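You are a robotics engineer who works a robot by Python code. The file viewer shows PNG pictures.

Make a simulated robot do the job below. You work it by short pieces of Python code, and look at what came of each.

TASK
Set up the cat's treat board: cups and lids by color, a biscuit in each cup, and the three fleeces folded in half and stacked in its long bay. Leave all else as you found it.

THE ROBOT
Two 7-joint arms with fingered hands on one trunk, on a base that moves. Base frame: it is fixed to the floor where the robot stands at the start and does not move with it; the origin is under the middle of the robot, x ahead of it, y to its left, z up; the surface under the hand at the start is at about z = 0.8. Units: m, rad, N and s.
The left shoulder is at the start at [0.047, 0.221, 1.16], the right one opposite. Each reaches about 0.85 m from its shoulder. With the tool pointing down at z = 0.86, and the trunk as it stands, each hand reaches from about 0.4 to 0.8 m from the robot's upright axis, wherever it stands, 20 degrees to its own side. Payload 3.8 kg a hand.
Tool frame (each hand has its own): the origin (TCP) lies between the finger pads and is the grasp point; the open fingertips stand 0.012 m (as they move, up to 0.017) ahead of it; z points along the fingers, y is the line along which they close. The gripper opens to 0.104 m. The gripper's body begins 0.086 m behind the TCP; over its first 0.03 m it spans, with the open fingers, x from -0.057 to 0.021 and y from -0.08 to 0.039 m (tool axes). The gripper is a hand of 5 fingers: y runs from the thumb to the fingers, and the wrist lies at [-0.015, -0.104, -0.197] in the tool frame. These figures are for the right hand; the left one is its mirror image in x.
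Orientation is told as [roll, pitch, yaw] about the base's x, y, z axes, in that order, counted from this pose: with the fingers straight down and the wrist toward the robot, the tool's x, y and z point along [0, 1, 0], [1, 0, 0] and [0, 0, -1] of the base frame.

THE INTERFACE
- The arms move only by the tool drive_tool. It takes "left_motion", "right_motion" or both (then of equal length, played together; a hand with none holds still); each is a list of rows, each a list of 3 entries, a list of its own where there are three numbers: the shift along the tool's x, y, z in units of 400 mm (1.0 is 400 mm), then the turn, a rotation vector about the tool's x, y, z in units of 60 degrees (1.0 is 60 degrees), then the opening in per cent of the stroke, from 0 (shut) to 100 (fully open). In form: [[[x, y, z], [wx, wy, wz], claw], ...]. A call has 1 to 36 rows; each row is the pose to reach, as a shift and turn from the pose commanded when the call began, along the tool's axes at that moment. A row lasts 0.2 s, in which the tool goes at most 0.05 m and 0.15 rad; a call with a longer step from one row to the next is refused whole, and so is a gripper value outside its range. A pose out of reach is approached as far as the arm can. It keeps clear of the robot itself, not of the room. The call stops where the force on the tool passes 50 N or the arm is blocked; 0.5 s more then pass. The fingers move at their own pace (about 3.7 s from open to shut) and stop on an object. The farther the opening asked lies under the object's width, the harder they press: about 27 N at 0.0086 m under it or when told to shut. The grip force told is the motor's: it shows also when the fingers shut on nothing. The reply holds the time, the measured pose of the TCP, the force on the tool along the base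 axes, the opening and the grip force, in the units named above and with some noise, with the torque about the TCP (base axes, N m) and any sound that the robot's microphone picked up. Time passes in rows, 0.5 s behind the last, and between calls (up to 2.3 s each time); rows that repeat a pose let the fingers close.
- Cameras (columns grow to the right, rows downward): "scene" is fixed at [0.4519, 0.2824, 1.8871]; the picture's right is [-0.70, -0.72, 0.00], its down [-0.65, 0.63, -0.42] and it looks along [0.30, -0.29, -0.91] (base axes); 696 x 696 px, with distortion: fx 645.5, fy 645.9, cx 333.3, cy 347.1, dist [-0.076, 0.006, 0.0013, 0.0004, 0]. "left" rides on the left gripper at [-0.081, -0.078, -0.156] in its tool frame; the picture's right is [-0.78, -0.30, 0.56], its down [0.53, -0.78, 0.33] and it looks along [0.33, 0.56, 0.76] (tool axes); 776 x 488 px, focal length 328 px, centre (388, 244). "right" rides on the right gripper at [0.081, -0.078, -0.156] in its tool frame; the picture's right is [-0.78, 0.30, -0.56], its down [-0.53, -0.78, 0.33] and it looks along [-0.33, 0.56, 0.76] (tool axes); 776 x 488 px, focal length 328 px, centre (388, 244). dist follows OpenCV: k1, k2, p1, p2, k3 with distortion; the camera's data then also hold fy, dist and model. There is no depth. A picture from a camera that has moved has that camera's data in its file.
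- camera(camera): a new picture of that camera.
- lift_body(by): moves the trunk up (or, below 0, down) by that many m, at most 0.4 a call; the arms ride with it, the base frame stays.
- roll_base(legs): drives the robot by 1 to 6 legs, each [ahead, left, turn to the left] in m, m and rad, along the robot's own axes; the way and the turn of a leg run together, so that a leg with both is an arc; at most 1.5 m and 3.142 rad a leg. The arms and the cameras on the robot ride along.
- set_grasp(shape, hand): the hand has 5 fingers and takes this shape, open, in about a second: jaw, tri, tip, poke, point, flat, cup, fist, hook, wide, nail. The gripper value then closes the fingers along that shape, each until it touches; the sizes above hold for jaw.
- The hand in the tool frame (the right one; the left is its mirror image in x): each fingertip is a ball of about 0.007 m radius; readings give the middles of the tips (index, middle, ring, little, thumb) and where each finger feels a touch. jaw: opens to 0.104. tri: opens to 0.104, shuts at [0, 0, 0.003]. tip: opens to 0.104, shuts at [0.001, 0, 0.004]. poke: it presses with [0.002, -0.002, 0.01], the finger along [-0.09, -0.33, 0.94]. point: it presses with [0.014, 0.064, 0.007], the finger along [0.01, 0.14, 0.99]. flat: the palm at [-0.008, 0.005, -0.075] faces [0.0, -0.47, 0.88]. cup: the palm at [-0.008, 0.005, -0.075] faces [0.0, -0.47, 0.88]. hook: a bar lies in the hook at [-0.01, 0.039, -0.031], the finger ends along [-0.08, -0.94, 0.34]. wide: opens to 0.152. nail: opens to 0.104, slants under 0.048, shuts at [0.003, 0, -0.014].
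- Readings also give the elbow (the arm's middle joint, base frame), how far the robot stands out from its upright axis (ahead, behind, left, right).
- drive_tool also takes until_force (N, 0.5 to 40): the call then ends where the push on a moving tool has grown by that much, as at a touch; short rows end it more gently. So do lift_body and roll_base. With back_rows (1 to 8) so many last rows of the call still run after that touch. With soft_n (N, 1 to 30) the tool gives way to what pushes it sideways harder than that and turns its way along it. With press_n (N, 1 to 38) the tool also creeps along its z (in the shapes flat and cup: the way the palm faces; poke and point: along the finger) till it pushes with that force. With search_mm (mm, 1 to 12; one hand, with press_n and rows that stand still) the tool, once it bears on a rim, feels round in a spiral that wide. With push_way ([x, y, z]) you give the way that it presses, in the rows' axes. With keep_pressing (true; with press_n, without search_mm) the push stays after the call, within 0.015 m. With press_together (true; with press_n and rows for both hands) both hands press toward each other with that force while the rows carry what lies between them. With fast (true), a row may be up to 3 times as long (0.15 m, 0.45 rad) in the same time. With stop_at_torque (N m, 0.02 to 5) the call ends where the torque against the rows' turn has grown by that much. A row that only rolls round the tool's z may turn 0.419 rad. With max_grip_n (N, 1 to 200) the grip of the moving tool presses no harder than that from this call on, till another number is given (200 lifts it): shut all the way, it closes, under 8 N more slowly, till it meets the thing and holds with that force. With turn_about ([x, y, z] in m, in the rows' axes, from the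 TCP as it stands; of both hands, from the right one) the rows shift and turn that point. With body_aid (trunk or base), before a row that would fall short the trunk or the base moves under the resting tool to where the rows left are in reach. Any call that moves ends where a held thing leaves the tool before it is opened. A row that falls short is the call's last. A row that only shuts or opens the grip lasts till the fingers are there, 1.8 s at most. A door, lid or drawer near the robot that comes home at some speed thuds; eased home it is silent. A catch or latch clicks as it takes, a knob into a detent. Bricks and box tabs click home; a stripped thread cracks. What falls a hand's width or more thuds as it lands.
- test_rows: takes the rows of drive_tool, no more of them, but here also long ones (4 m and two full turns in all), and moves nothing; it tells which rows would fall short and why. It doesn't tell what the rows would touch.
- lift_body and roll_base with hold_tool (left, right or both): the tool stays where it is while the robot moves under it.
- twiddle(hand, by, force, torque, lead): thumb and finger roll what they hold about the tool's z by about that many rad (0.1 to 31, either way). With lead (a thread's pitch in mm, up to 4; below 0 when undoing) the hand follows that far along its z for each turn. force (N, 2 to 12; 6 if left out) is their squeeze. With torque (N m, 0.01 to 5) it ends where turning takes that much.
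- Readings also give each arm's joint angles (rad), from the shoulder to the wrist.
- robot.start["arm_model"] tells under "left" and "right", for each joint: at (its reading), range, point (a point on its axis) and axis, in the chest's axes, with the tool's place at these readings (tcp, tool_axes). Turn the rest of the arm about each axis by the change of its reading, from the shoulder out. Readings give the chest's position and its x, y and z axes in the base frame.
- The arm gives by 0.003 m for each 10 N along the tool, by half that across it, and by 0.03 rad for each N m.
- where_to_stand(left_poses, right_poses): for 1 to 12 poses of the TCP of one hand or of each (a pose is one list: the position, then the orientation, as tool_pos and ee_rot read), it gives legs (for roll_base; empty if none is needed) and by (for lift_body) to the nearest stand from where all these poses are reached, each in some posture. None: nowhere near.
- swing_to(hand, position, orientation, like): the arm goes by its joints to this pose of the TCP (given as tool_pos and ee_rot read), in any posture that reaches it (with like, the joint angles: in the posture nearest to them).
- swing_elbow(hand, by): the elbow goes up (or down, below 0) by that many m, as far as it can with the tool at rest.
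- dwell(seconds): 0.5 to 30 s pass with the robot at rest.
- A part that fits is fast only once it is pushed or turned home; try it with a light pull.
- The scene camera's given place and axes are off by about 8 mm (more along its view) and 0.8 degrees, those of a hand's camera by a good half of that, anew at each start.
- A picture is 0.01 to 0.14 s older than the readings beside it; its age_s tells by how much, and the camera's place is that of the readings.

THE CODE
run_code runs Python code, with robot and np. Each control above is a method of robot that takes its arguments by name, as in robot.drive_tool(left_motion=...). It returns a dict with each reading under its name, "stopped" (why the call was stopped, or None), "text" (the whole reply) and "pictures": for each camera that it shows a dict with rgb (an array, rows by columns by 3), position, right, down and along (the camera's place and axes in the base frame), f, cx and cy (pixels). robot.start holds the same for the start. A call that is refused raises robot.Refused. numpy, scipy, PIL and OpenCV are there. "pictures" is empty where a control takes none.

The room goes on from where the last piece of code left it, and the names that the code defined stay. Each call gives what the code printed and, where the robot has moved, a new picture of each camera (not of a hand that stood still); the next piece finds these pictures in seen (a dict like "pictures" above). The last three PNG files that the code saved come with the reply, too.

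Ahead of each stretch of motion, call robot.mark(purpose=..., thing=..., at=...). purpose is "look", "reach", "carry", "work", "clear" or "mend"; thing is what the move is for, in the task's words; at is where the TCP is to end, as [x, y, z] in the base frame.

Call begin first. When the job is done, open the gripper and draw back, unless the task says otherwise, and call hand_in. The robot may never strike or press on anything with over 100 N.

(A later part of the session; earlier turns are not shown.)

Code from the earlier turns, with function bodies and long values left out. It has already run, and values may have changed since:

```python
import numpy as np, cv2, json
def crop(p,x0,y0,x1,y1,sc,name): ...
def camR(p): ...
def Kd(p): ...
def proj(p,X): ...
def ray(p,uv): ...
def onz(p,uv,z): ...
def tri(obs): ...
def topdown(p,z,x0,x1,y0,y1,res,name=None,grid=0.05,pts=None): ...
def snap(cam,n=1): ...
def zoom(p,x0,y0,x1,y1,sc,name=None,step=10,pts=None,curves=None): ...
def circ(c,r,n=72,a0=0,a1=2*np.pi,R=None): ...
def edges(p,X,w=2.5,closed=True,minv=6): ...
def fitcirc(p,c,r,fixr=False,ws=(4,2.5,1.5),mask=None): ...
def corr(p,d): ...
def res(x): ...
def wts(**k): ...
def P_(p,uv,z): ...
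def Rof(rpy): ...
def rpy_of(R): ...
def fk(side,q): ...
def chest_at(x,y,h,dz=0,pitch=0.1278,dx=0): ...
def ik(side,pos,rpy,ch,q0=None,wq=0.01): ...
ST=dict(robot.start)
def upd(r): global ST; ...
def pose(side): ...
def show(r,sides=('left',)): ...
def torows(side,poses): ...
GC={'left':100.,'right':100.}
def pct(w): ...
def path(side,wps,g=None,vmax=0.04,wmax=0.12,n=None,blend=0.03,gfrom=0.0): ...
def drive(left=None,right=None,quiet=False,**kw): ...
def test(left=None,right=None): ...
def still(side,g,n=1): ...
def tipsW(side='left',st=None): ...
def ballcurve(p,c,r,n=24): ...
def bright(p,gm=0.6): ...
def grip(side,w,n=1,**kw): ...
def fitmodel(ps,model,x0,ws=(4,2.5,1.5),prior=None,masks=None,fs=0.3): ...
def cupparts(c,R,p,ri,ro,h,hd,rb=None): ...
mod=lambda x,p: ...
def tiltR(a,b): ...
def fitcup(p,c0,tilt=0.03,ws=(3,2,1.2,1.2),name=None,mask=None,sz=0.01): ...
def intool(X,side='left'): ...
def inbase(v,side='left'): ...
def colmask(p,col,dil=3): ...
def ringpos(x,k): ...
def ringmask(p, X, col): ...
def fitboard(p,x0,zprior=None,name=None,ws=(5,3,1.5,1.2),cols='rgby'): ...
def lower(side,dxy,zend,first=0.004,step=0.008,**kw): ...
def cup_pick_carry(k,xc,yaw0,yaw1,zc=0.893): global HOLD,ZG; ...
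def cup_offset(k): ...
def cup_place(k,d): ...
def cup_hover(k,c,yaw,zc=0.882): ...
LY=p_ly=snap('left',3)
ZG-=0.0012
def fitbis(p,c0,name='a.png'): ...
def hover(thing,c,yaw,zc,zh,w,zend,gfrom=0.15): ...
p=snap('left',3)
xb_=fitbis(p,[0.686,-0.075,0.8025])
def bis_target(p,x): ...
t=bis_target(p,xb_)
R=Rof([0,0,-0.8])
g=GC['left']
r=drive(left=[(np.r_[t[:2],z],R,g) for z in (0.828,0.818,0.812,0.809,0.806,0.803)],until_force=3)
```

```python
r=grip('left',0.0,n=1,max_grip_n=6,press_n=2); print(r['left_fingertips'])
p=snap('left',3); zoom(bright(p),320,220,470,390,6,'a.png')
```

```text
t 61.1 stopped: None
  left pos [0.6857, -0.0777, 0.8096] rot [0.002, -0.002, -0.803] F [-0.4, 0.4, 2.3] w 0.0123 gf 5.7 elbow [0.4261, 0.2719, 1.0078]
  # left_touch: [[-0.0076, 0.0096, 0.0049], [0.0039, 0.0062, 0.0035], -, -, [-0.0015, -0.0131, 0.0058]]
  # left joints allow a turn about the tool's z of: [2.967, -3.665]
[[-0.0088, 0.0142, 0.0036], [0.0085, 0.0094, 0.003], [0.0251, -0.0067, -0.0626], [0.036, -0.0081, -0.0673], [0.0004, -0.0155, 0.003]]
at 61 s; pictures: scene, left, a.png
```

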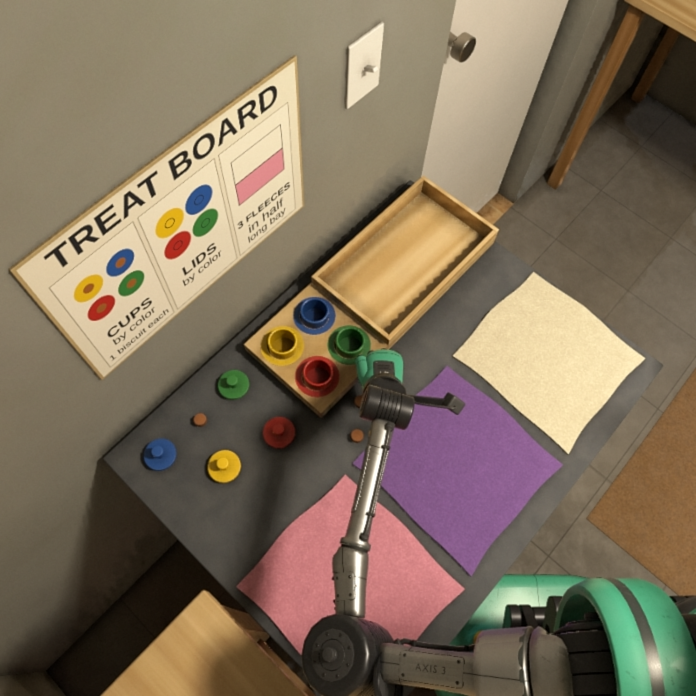

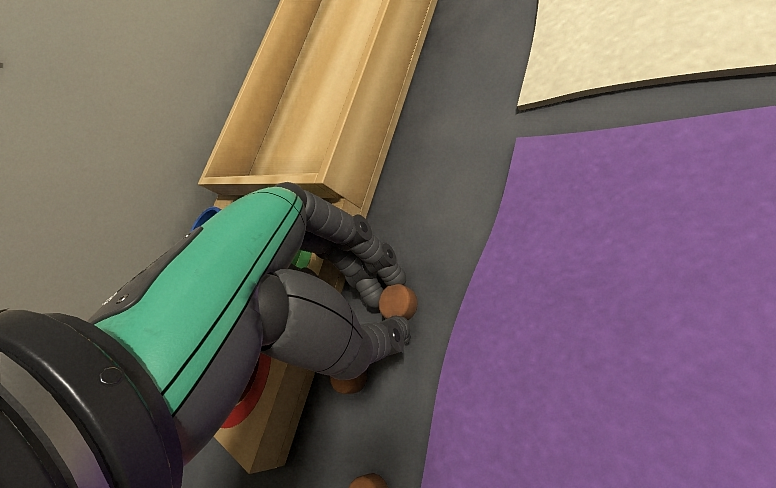

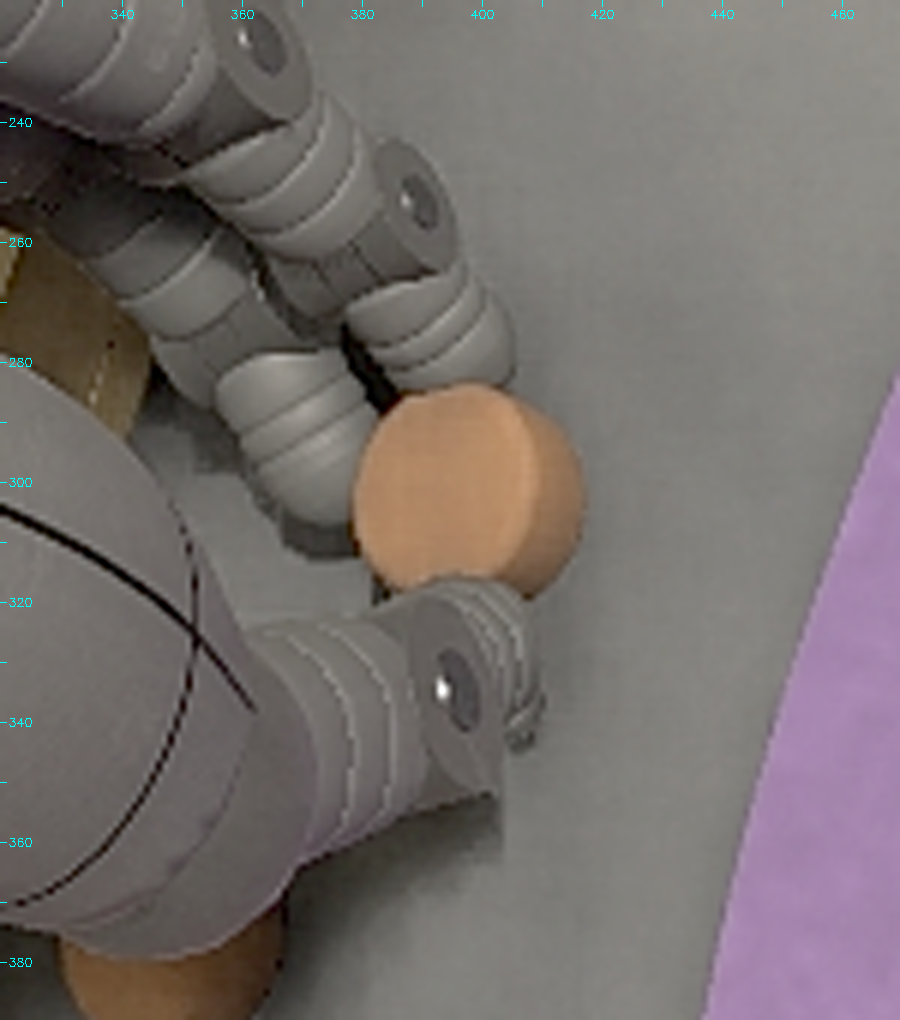

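```python
CUPT={'b':[0.8725,-0.077],'g':[0.788,-0.0845],'r':[0.7818,0.0],'y':[0.8675,0.004]}
def bis_carry(k,yaw):
    t=np.r_[CUPT[k],0.8585]-Rof([0,0,yaw])@np.array([-0.0015,-0.001,0])
    robot.mark(purpose='carry',thing='biscuit',at=t.tolist())
    p0,R=pose('left'); g=GC['left']
    pre=[(p0+[0,0,0.006],R,g),(p0+[0,0,0.016],R,g)]
    sv=ST['left_tool_pos']; ST['left_tool_pos']=(p0+[0,0,0.016]).tolist()
    pl=path('left',[([p0[0],p0[1],0.878],None),([t[0],t[1],0.878],[0,0,yaw]),(t,[0,0,yaw])],vmax=0.032,blend=0.02)
    ST['left_tool_pos']=sv
    r=drive(left=pre+pl); return r
r=bis_carry('b',-0.55)
```

```text
t 64.1 stopped: None
  left pos [0.8737, -0.0754, 0.8566] rot [0.0, 0.004, -0.548] F [-0.3, -0.1, -0.6] w 0.0123 gf 5.5 elbow [0.5, 0.1399, 1.029]
  # left_touch: [[-0.008, 0.0087, 0.0042], [0.0036, 0.0056, 0.0031], -, -, [-0.0005, -0.0109, 0.0032]]
  # left joints allow a turn about the tool's z of: [0.524, -1.396]
at 64 s; pictures: scene, left
```

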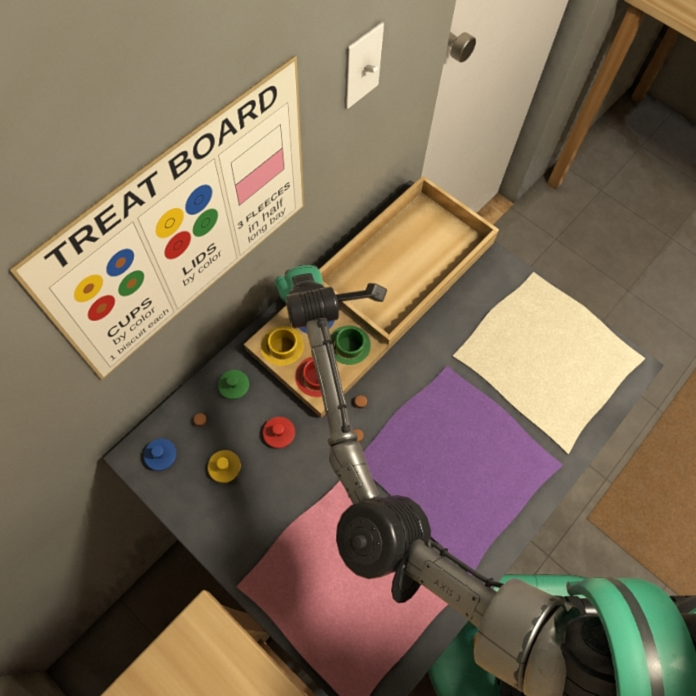

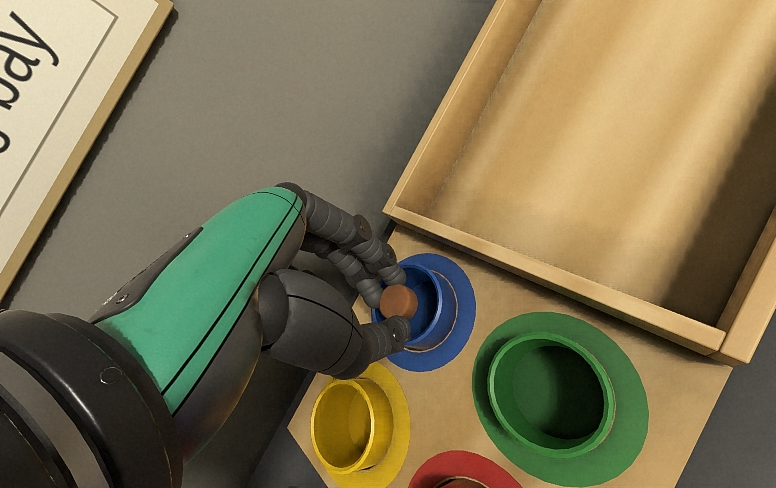

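```python
def bis_release():
    robot.mark(purpose='clear',thing='biscuit',at=(pose('left')[0]+[0,0,0.02]).tolist())
    r=grip('left',0.034); p=snap('left',2); zoom(bright(p),320,220,490,390,5,'b.png')
bis_release()
r=hover('biscuit',[0.7035,-0.031],-1.45,0.878,0.845,0.038,0.81)
p=snap('left',3); xb_=fitbis(p,[0.706,-0.033,0.8025]); t=bis_target(p,xb_); print(t)
```

```text
t 65.8 stopped: None
  left pos [0.8739, -0.0754, 0.8568] rot [0.0, 0.002, -0.548] F [-0.1, -0.2, -0.5] w 0.0325 gf 0.2 elbow [0.5, 0.1411, 1.0289]
  # left_mean force: [-0.2, -0.18, -0.46]
  # right_mean force: [-0.19, -0.26, 0.03]
  # left joints allow a turn about the tool's z of: [0.524, -1.396]
t 68.7 stopped: None
  left pos [0.7035, -0.0309, 0.8452] rot [0.002, 0.003, -1.451] F [-0.1, 0.4, -0.5] w 0.036 gf 0.1 elbow [0.4401, 0.2669, 1.021]
  # left joints allow a turn about the tool's z of: [2.269, -2.269]
biscuit [ 0.7038 -0.0339  0.8042  0.0095] 0.21 69 blob [ 0.7055 -0.0356  0.8025]
[ 0.7034 -0.0326  0.8025]
at 69 s; pictures: scene, left, b.png, a.png
```

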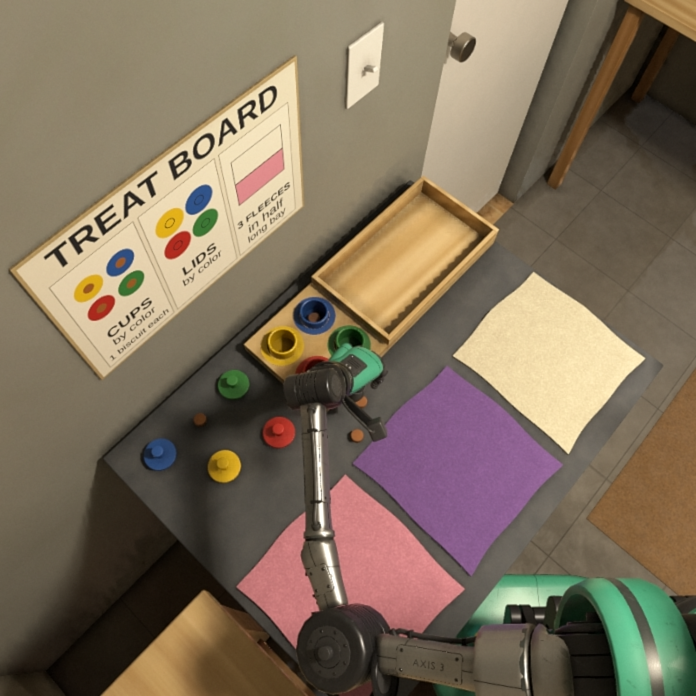

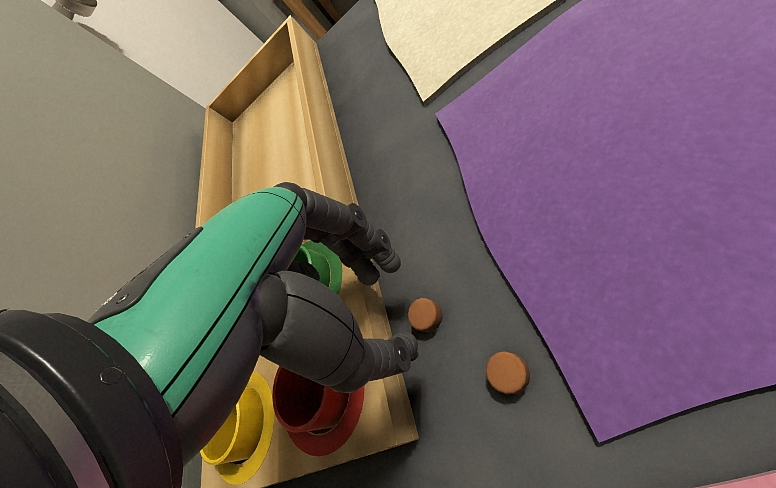

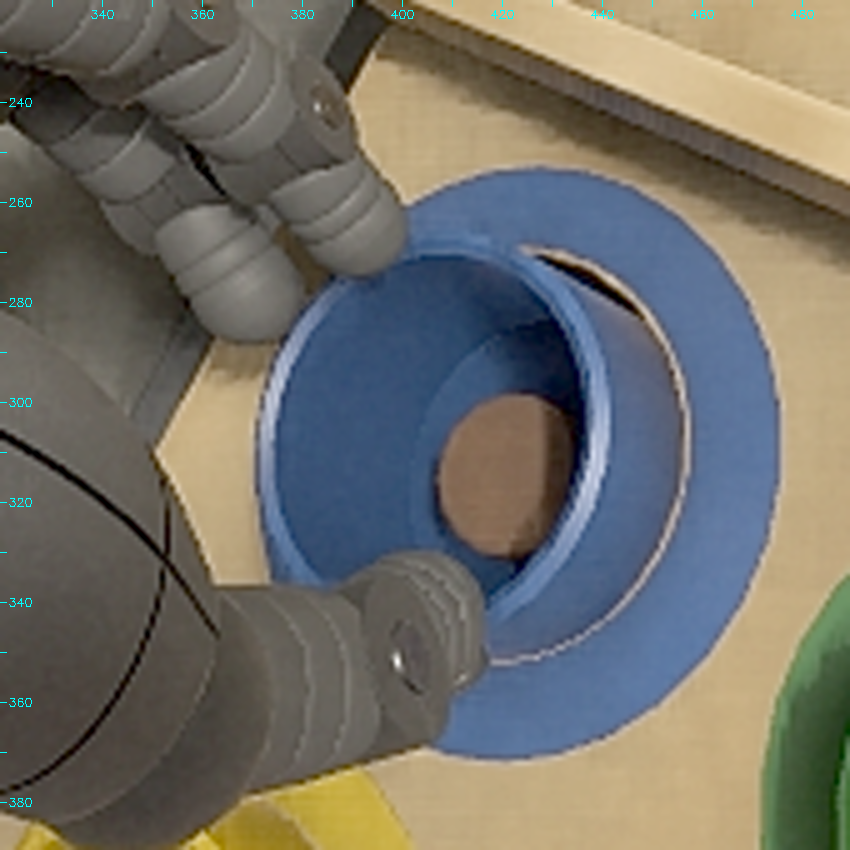

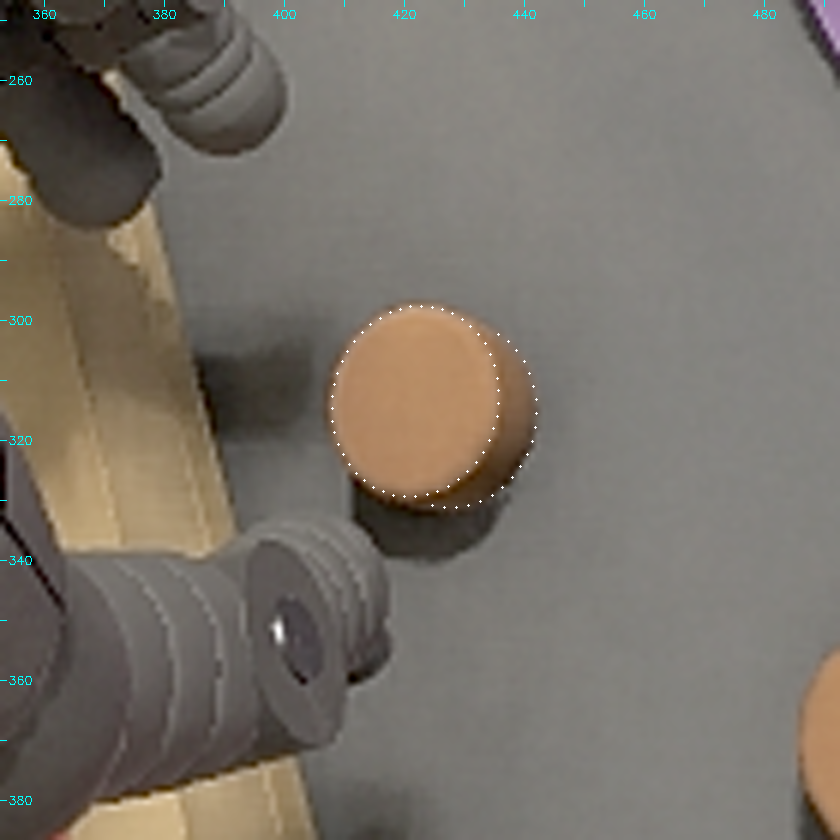

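```python
def bis_target(p,x):
    v=x[:3]-p['position']; c=x[:3]+v*((0.8025-x[2])/v[2])
    return c-pose('left')[1]@np.array([0.002,0.004,0])
def bis_pick(t,yaw):
    robot.mark(purpose='reach',thing='biscuit',at=[t[0],t[1],0.8096])
    R=Rof([0,0,yaw]); g=GC['left']; z0=pose('left')[0][2]
    r=drive(left=[(np.r_[t[:2],z],R,g) for z in (z0-0.01,0.821,0.814,0.8105,0.808)],until_force=3)
    assert r['left_tool_pos'][2]<0.8125
    r=grip('left',0.0,n=1,max_grip_n=6,press_n=2)
    assert 0.009<r['left_gripper_width']<0.018
def held(r): 
    l=[l for l in r['text'].split('\n') if l.startswith('left_touch')]; return bool(l) and l[0].count('[')>=3 and r['stopped'] is None
t=bis_target(p,xb_); bis_pick(t,-1.45)
r=bis_carry('g',-1.0); assert held(r)
bis_release()
r=hover('biscuit',[0.6635,0.0195],-1.0,0.876,0.84,0.038,0.81)
p=snap('left',3); xb_=fitbis(p,[0.666,0.018,0.8025]); t=bis_target(p,xb_); print(t)
```

```text
t 71.2 stopped: stopped in row 5 (left hand): the force on the tool changed by as much as was asked; the commanded pose now lies on the row's line, as far along as the tool got
  left pos [0.7024, -0.0309, 0.8098] rot [-0.004, 0.0, -1.448] F [0.4, -0.1, 0.2] w 0.0364 gf 0.0 elbow [0.434, 0.2621, 1.0071]
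  # left_touch: [-, -, -, -, [-0.0039, -0.0309, 0.0123]]
  # left joints allow a turn about the tool's z of: [2.269, -2.443]
  # stopped in row 5 (left hand): the force on the tool changed by as much as was asked; the commanded pose now lies on the row's line, as far along as the tool got
t 73.2 stopped: None
  left pos [0.7023, -0.0308, 0.8098] rot [-0.005, -0.002, -1.448] F [0.0, 0.1, 1.1] w 0.0136 gf 5.5 elbow [0.434, 0.2621, 1.0071]
  # left_touch: [[-0.0057, 0.0067, 0.0053], [0.0051, 0.0061, 0.0042], -, -, [-0.0013, -0.013, 0.0027]]
  # left joints allow a turn about the tool's z of: [2.269, -2.443]
t 75.6 stopped: None
  left pos [0.7892, -0.0847, 0.8582] rot [-0.002, -0.005, -1.0] F [0.4, 0.3, -0.4] w 0.0123 gf 5.9 elbow [0.4781, 0.201, 1.018]
  # left_touch: [[-0.0052, 0.0055, 0.0041], [0.0062, 0.0052, 0.004], -, -, [-0.0001, -0.0124, 0.0044]]
  # left joints allow a turn about the tool's z of: [0.873, -2.618]
t 77.2 stopped: None
  left pos [0.7893, -0.0847, 0.8582] rot [0.0, -0.005, -1.0] F [0.4, 0.4, -0.4] w 0.0336 gf 0.0 elbow [0.4781, 0.201, 1.018]
  # left_mean force: [0.42, 0.33, -0.42]
  # right_mean force: [-0.18, -0.29, -0.02]
  # left joints allow a turn about the tool's z of: [0.873, -2.618]
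t 79.4 stopped: None
  left pos [0.6636, 0.0193, 0.8404] rot [0.002, 0.0, -0.998] F [0.3, 0.0, -0.2] w 0.0367 gf 0.0 elbow [0.362, 0.3171, 0.9999]
  # left joints allow a turn about the tool's z of: [2.967, -1.745]
biscuit [0.6645 0.0168 0.806  0.0094] 0.15 68 blob [0.6673 0.016  0.8025]
[0.6627 0.0187 0.8025]
at 79 s; pictures: scene, left, b.png, a.png
```

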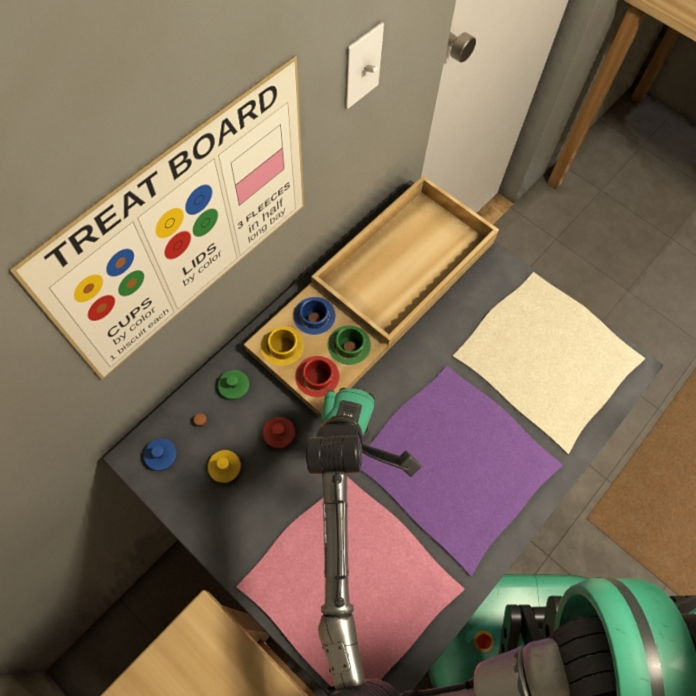

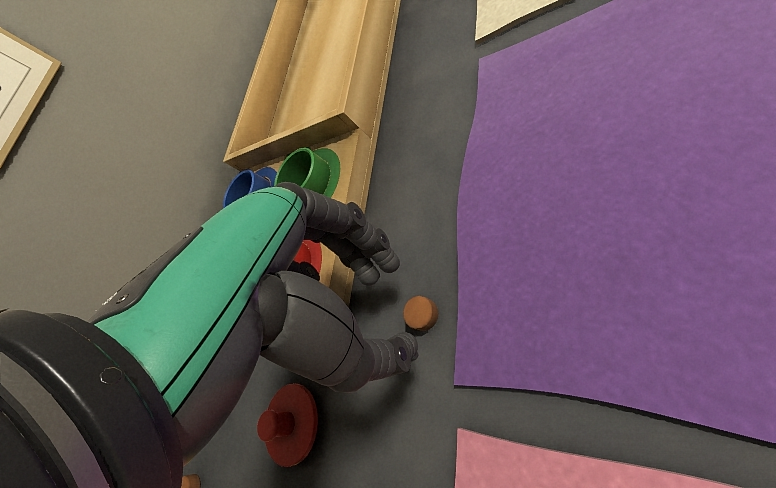

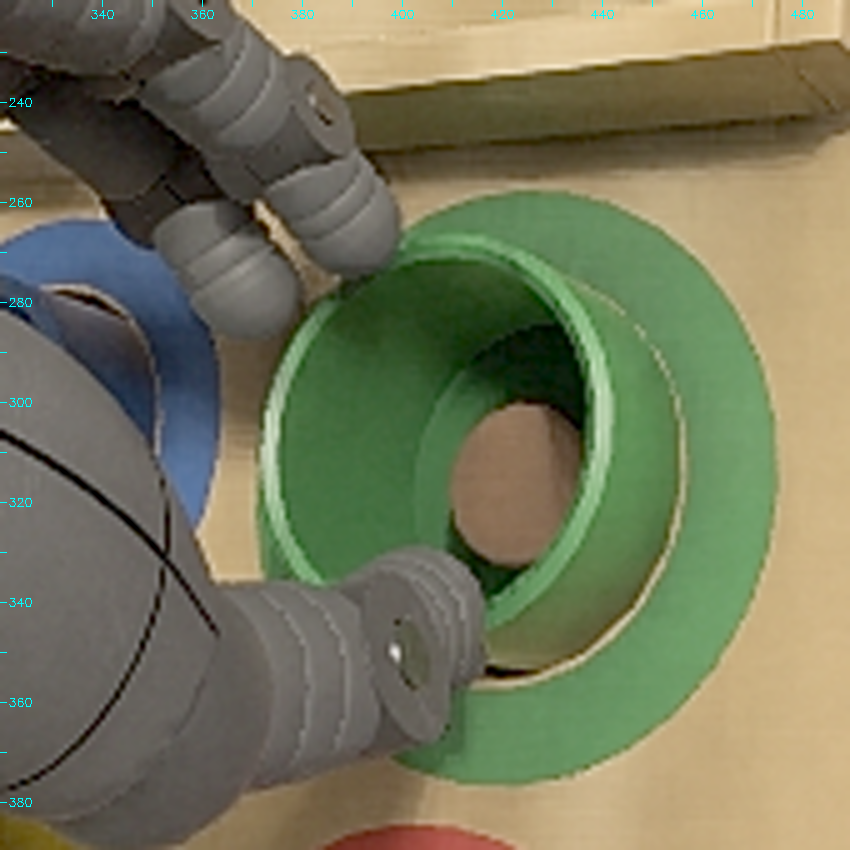

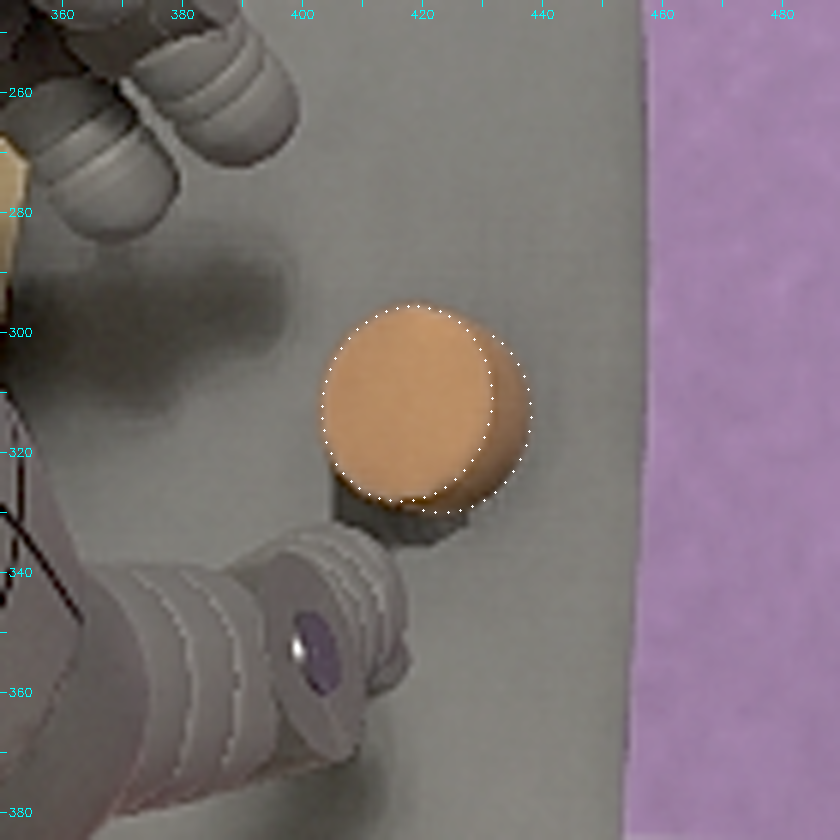

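```python
bis_pick(t,-1.0)
r=bis_carry('r',-0.6); assert held(r)
bis_release()
r=hover('biscuit',[0.871,0.199],0.05,0.874,0.845,0.038,0.81)
p=snap('left',3); LB4=p; xb_=fitbis(p,[0.874,0.2,0.8025]); t=bis_target(p,xb_); print(t)
```

```text
t 81.6 stopped: stopped in row 5 (left hand): the force on the tool changed by as much as was asked; the commanded pose now lies on the row's line, as far along as the tool got
  left pos [0.6636, 0.0186, 0.8102] rot [0.002, 0.002, -0.998] F [0.3, 0.0, 0.3] w 0.0374 gf 0.0 elbow [0.358, 0.3139, 0.9931]
  # left_touch: [-, -, -, -, [-0.0037, -0.0312, 0.0115]]
  # left joints allow a turn about the tool's z of: [2.967, -1.92]
  # stopped in row 5 (left hand): the force on the tool changed by as much as was asked; the commanded pose now lies on the row's line, as far along as the tool got
t 83.7 stopped: None
  left pos [0.6631, 0.0189, 0.8104] rot [0.002, 0.0, -0.998] F [0.0, -0.2, 1.9] w 0.0129 gf 6.0 elbow [0.3571, 0.3141, 0.9931]
  # left_touch: [[-0.0066, 0.0115, 0.0071], [0.0049, 0.0069, 0.0037], -, -, [-0.0015, -0.0102, 0.0032]]
  # left joints allow a turn about the tool's z of: [2.967, -1.92]
t 86.3 stopped: None
  left pos [0.7831, 0.0005, 0.8567] rot [-0.002, 0.003, -0.602] F [0.2, -0.3, -0.6] w 0.0126 gf 5.5 elbow [0.445, 0.272, 1.0351]
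  # left_touch: [[-0.0069, 0.009, 0.004], [0.0047, 0.0079, 0.0037], -, -, [0.0001, -0.0105, 0.004]]
  # left joints allow a turn about the tool's z of: [1.396, -2.618]
t 88.0 stopped: None
  left pos [0.7831, 0.0002, 0.8572] rot [0.0, 0.002, -0.604] F [0.1, -0.3, 0.2] w 0.035 gf 0.1 elbow [0.4449, 0.272, 1.036]
  # left_mean force: [0.19, -0.23, -0.12]
  # left_touch: [-, [0.0082, 0.0232, 0.012], -, -, -]
  # right_mean force: [-0.25, -0.26, 0.2]
  # left joints allow a turn about the tool's z of: [1.396, -2.618]
t 90.5 stopped: None
  left pos [0.8708, 0.199, 0.8447] rot [0.0, 0.0, 0.05] F [-0.2, 0.2, -0.3] w 0.0364 gf 0.1 elbow [0.444, 0.2799, 1.045]
  # left joints allow a turn about the tool's z of: [0.873, -1.396]
biscuit [0.8718 0.1995 0.8052 0.0093] 0.17 68 blob [0.873  0.2011 0.8025]
[0.869  0.1985 0.8025]
at 90 s; pictures: scene, left, b.png, a.png
```

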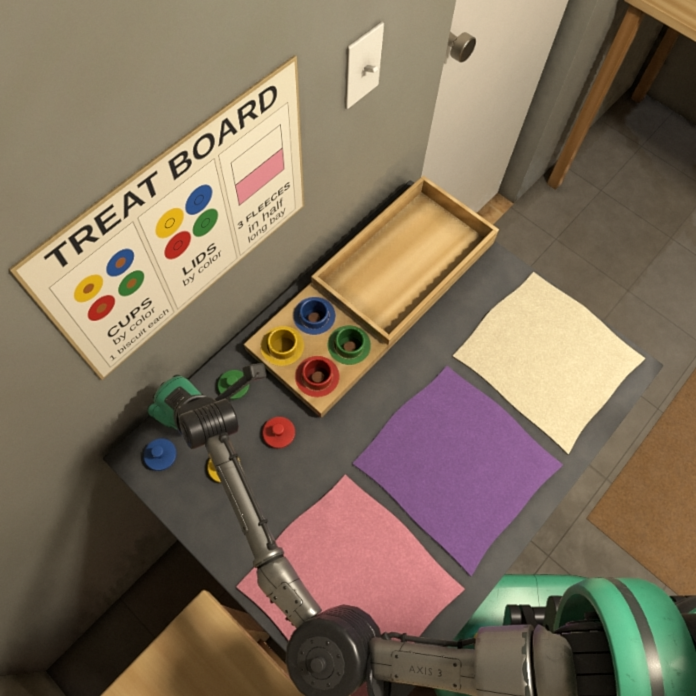

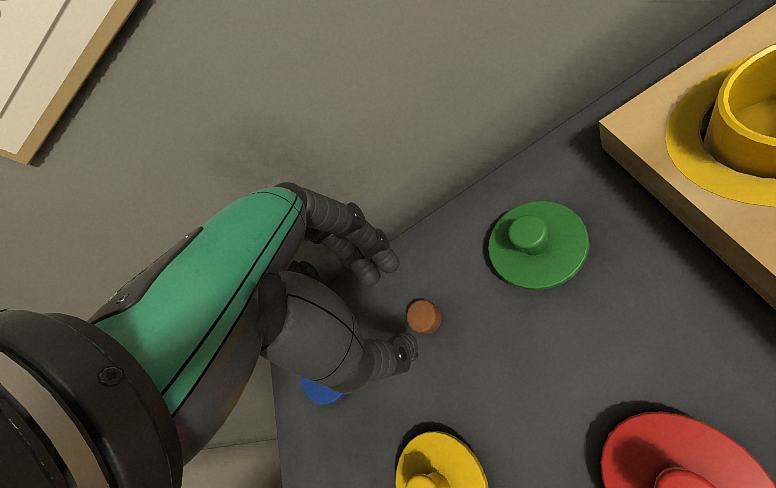

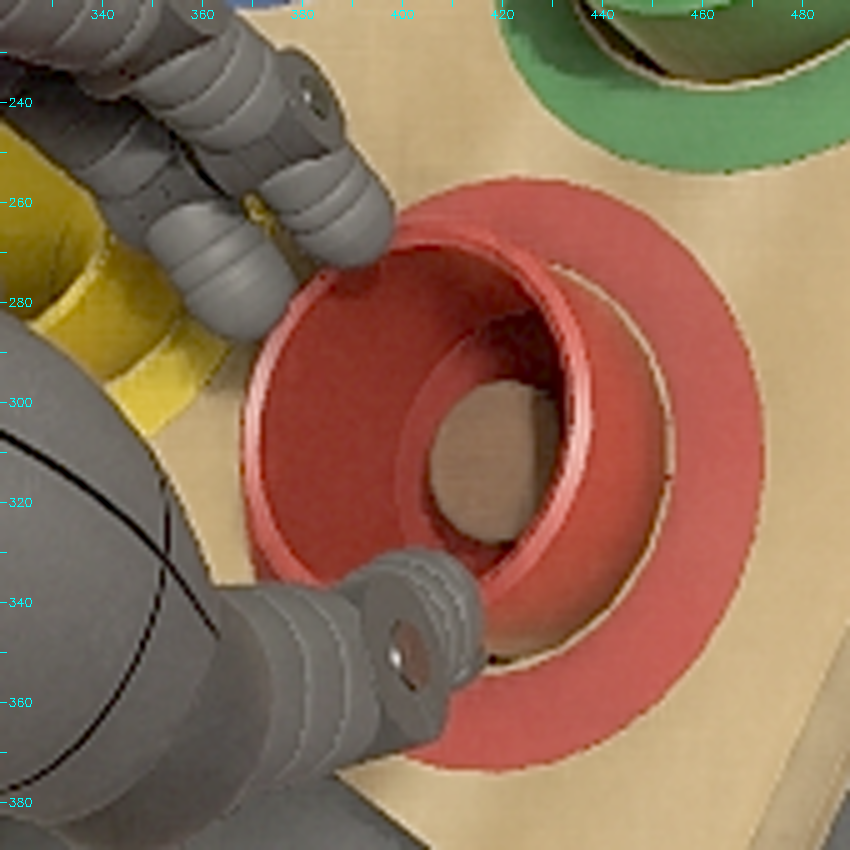

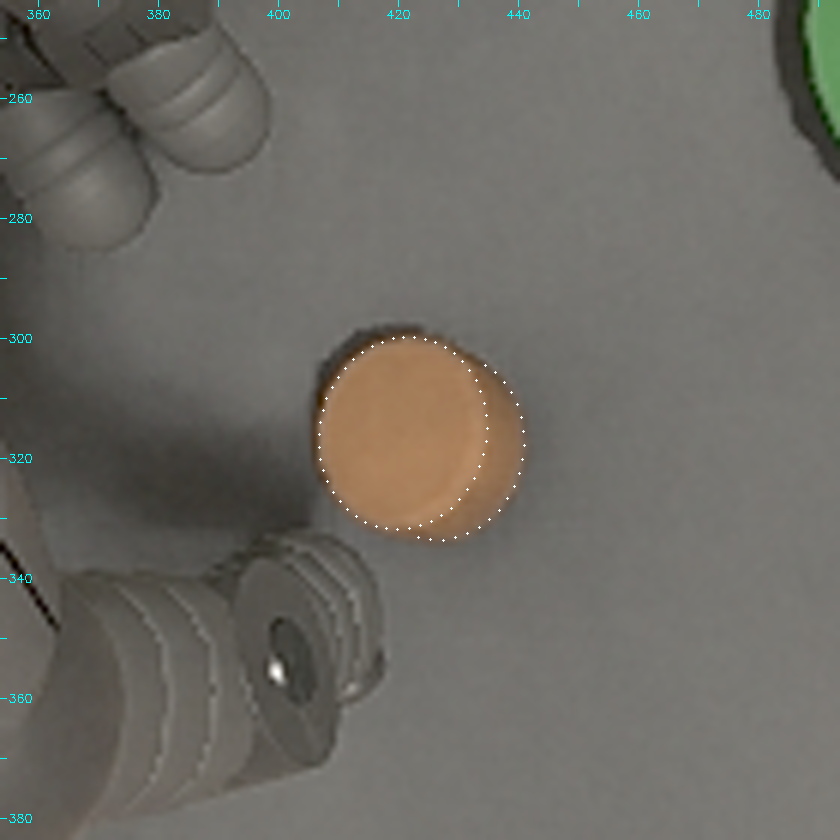

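```python
bis_pick(t,0.05)
CUPT['y']=[0.8675,0.004]
r=bis_carry('y',-0.1); assert held(r)
bis_release()
r=hover('green lid',[0.879,0.1135],0.0,0.874,0.855,0.038,0.822)
p=snap('left',3); LG=p
zoom(bright(p),330,230,510,390,6,'a.png'); zoom(bright(LY),460,40,776,200,4,'c.png')
```

```text
t 92.9 stopped: stopped in row 5 (left hand): the force on the tool changed by as much as was asked; the commanded pose now lies on the row's line, as far along as the tool got
  left pos [0.8692, 0.1985, 0.8102] rot [0.0, -0.004, 0.049] F [0.3, -0.4, 0.5] w 0.0374 gf 0.0 elbow [0.4419, 0.2749, 1.0359]
  # left_touch: [-, [0.0137, 0.0251, 0.0115], -, -, [-0.0041, -0.0307, 0.0116]]
  # left joints allow a turn about the tool's z of: [0.873, -1.396]
  # stopped in row 5 (left hand): the force on the tool changed by as much as was asked; the commanded pose now lies on the row's line, as far along as the tool got
t 94.8 stopped: None
  left pos [0.8692, 0.1988, 0.8105] rot [0.0, -0.002, 0.049] F [0.2, -0.2, 1.9] w 0.0105 gf 6.4 elbow [0.4419, 0.2749, 1.0359]
  # left_touch: [[-0.0054, 0.0079, 0.0052], [0.0062, 0.0079, 0.0044], -, -, [-0.0002, -0.0129, 0.0044]]
  # left joints allow a turn about the tool's z of: [0.873, -1.396]
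t 97.9 stopped: None
  left pos [0.8684, 0.0053, 0.8577] rot [0.0, 0.002, -0.096] F [0.1, 0.1, -0.1] w 0.0105 gf 6.0 elbow [0.4841, 0.1972, 1.0262]
  # left_touch: [[-0.0066, 0.0085, 0.0057], [0.0066, 0.0078, 0.0039], -, -, [0.0002, -0.0126, 0.0043]]
  # left joints allow a turn about the tool's z of: [1.047, -1.222]
t 99.6 stopped: None
  left pos [0.8685, 0.0051, 0.8577] rot [0.0, 0.002, -0.096] F [-0.1, 0.1, 0.0] w 0.0339 gf 0.0 elbow [0.4841, 0.1972, 1.0262]
  # left_mean force: [-0.09, 0.19, -0.03]
  # right_mean force: [-0.1, -0.27, 0.07]
  # left joints allow a turn about the tool's z of: [1.047, -1.222]
t 101.2 stopped: None
  left pos [0.88, 0.1143, 0.8546] rot [-0.002, 0.0, -0.005] F [0.0, 0.0, -0.4] w 0.0374 gf 0.0 elbow [0.468, 0.2489, 1.0482]
  # left joints allow a turn about the tool's z of: [1.047, -1.396]
at 101 s; pictures: scene, left, b.png, a.png, c.png
```

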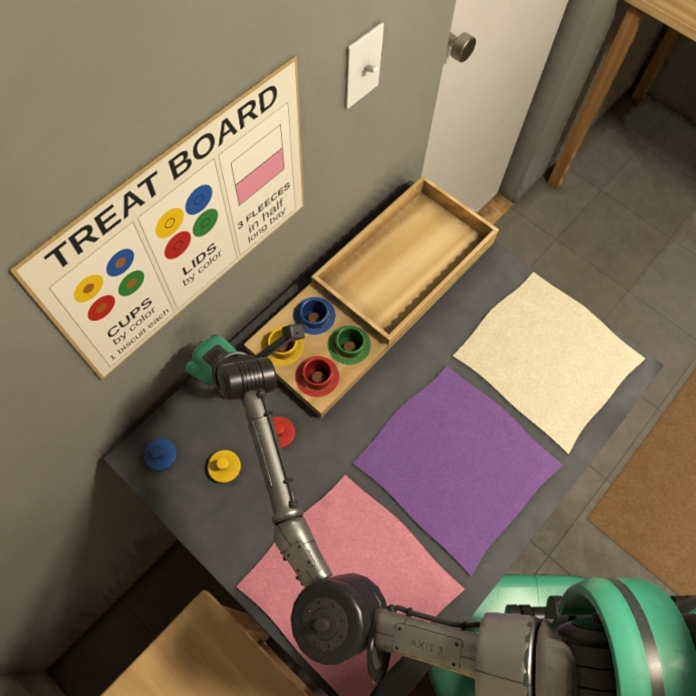

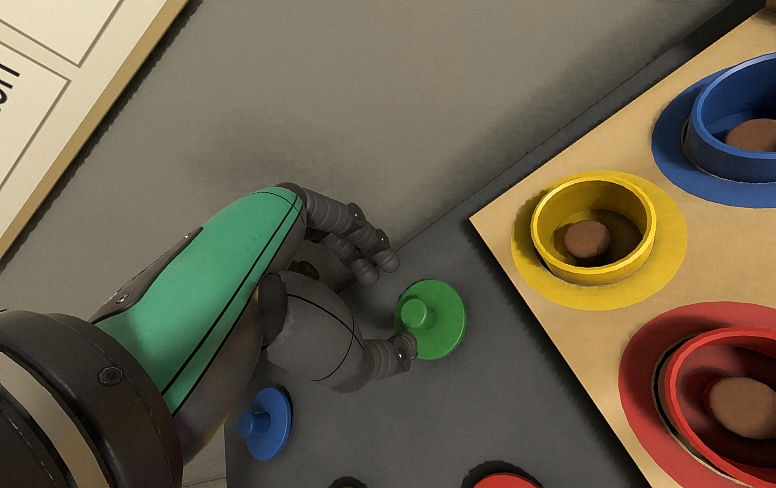

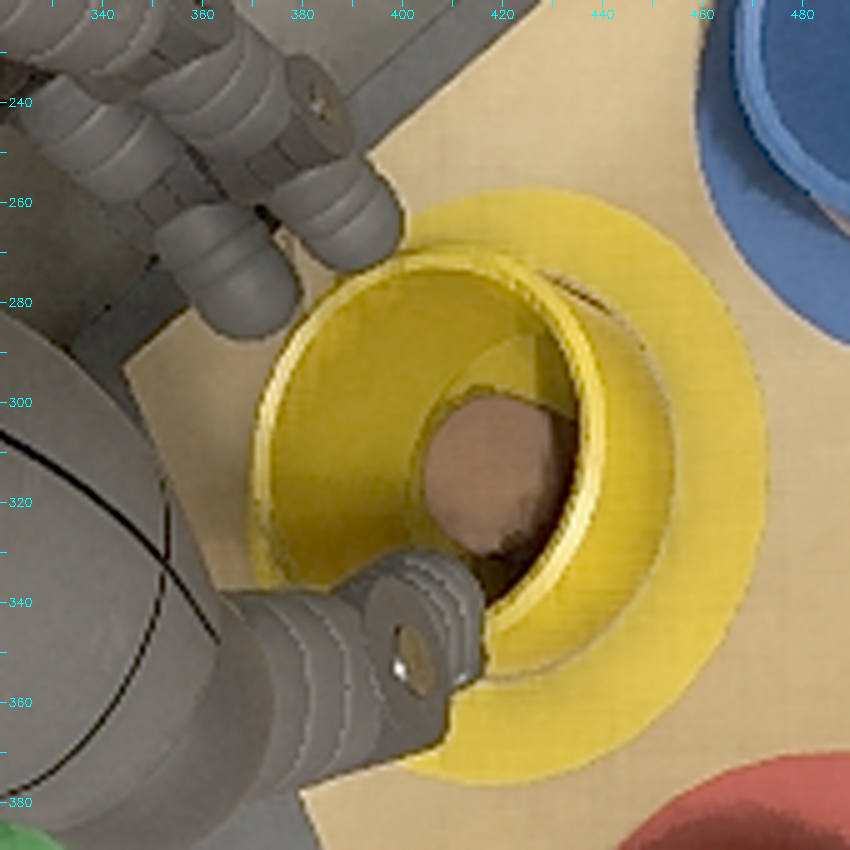

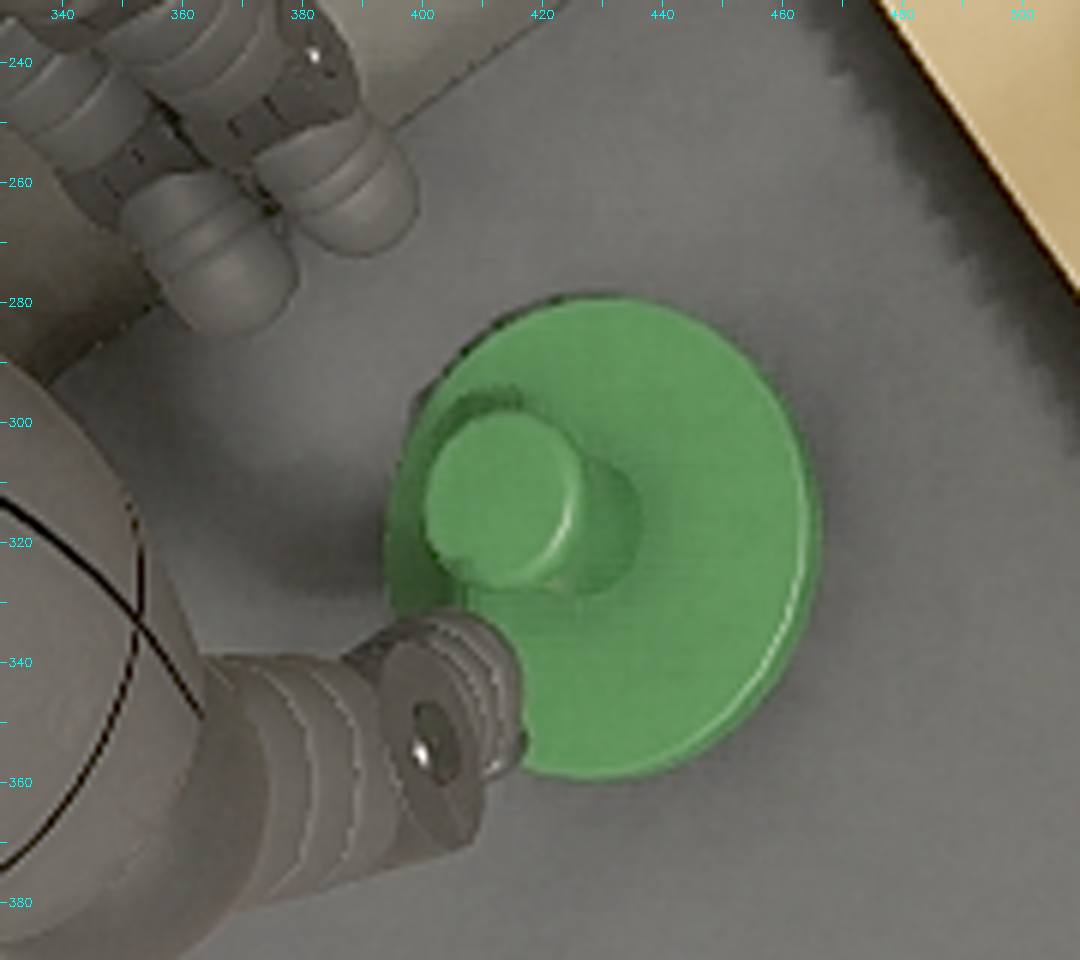

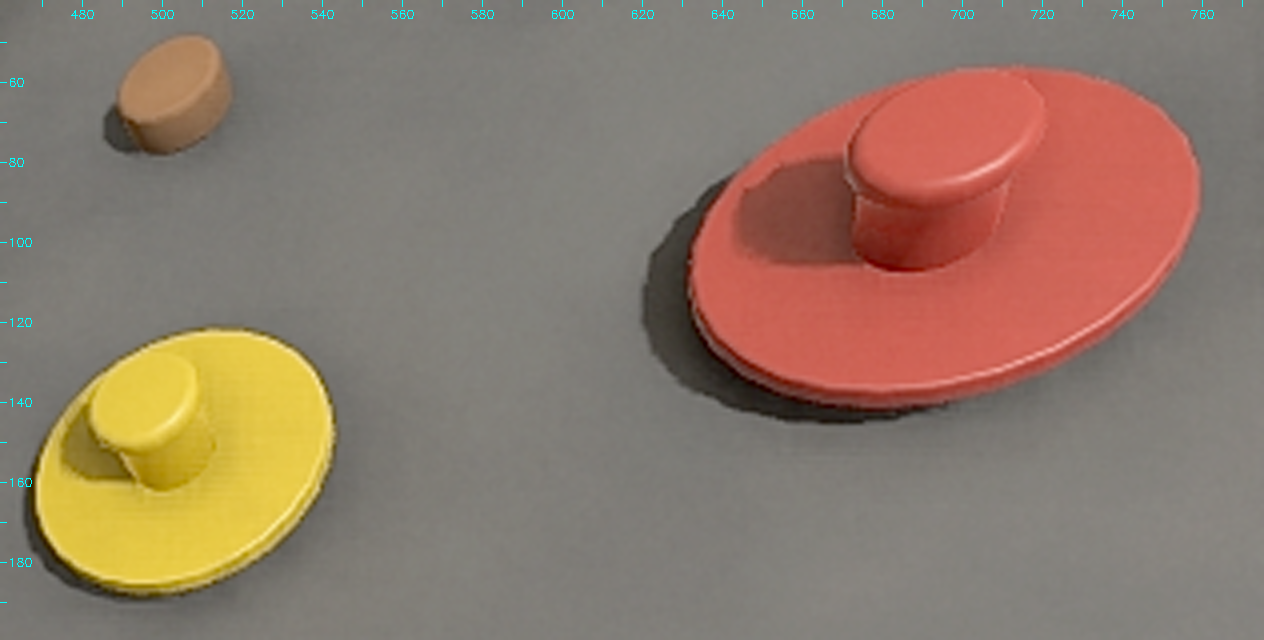

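```python
def lidparts(c,R,p,rl,t,hk,rk,rs):
    ax=R[:,2]; v=R.T@(p['position']-c); a=np.arctan2(v[1],v[0])
    return [(circ(c,rl,50,a+np.pi/2,a+1.5*np.pi,R=R),False,None),(circ(c-ax*t,rl,50,a-np.pi/2,a+np.pi/2,R=R),False,None),
            (circ(c+ax*hk,rk,20,a+np.pi/2,a+1.5*np.pi,R=R),False,None),(circ(c,rs,16,a-1.2,a+1.2,R=R),False,None)]
c0=onz(LG,(429,319),0.8015)[0]
mod=lambda x,p:lidparts(x[:3],np.eye(3),p,*x[3:])
for pp in ([LG],[LB4]):
    xl,e,n=fitmodel(pp,mod,np.r_[c0,0.0277,0.003,0.019,0.0098,0.009],ws=(4,2,1.5,1.2),prior=lambda x:np.r_[(x[3]-0.0277)/0.0001*0.3,(x[4]-0.003)/0.0005*0.3],fs=0.5); print(xl,e,n)
xl,e,n=fitmodel([LG,LB4],mod,np.r_[c0,0.0277,0.003,0.019,0.0098,0.009],ws=(4,2,1.5,1.2),fs=0.5); print(xl,e,n)
zoom(bright(LG),370,260,490,380,7,'a.png',curves=[proj(LG,X) for X,_,_ in mod(xl,LG)])
zoom(bright(LB4),475,185,605,305,7,'b.png',curves=[proj(LB4,X) for X,_,_ in mod(xl,LB4)])
xr,e,n=fitmodel([LY],mod,np.r_[onz(LY,(696,97),0.802)[0],0.0277,0.003,0.019,0.0098,0.009],ws=(4,2,1.5,1.2),prior=lambda x:np.r_[(x[3]-0.0277)/0.0001*0.3],fs=0.5); print(xr,e,n)
zoom(bright(LY),615,45,770,155,7,'c.png',curves=[proj(LY,X) for X,_,_ in mod(xr,LY)])
```

```text
[0.8826 0.116  0.8013 0.0277 0.     0.0196 0.0097 0.0078] 0.16560755166941343 127
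[ 0.8819  0.1152  0.8015  0.0277 -0.0003  0.0184  0.0099  0.0078] 0.1731957888140898 134
[ 0.8814  0.1152  0.8033  0.0275 -0.0005  0.02    0.0094  0.0078] 0.3505917885033796 251
[ 0.7603  0.1139  0.8016  0.0277 -0.0002  0.0205  0.0095  0.0077] 0.19815179683149162 127
at 101 s; pictures: a.png, b.png, c.png
```

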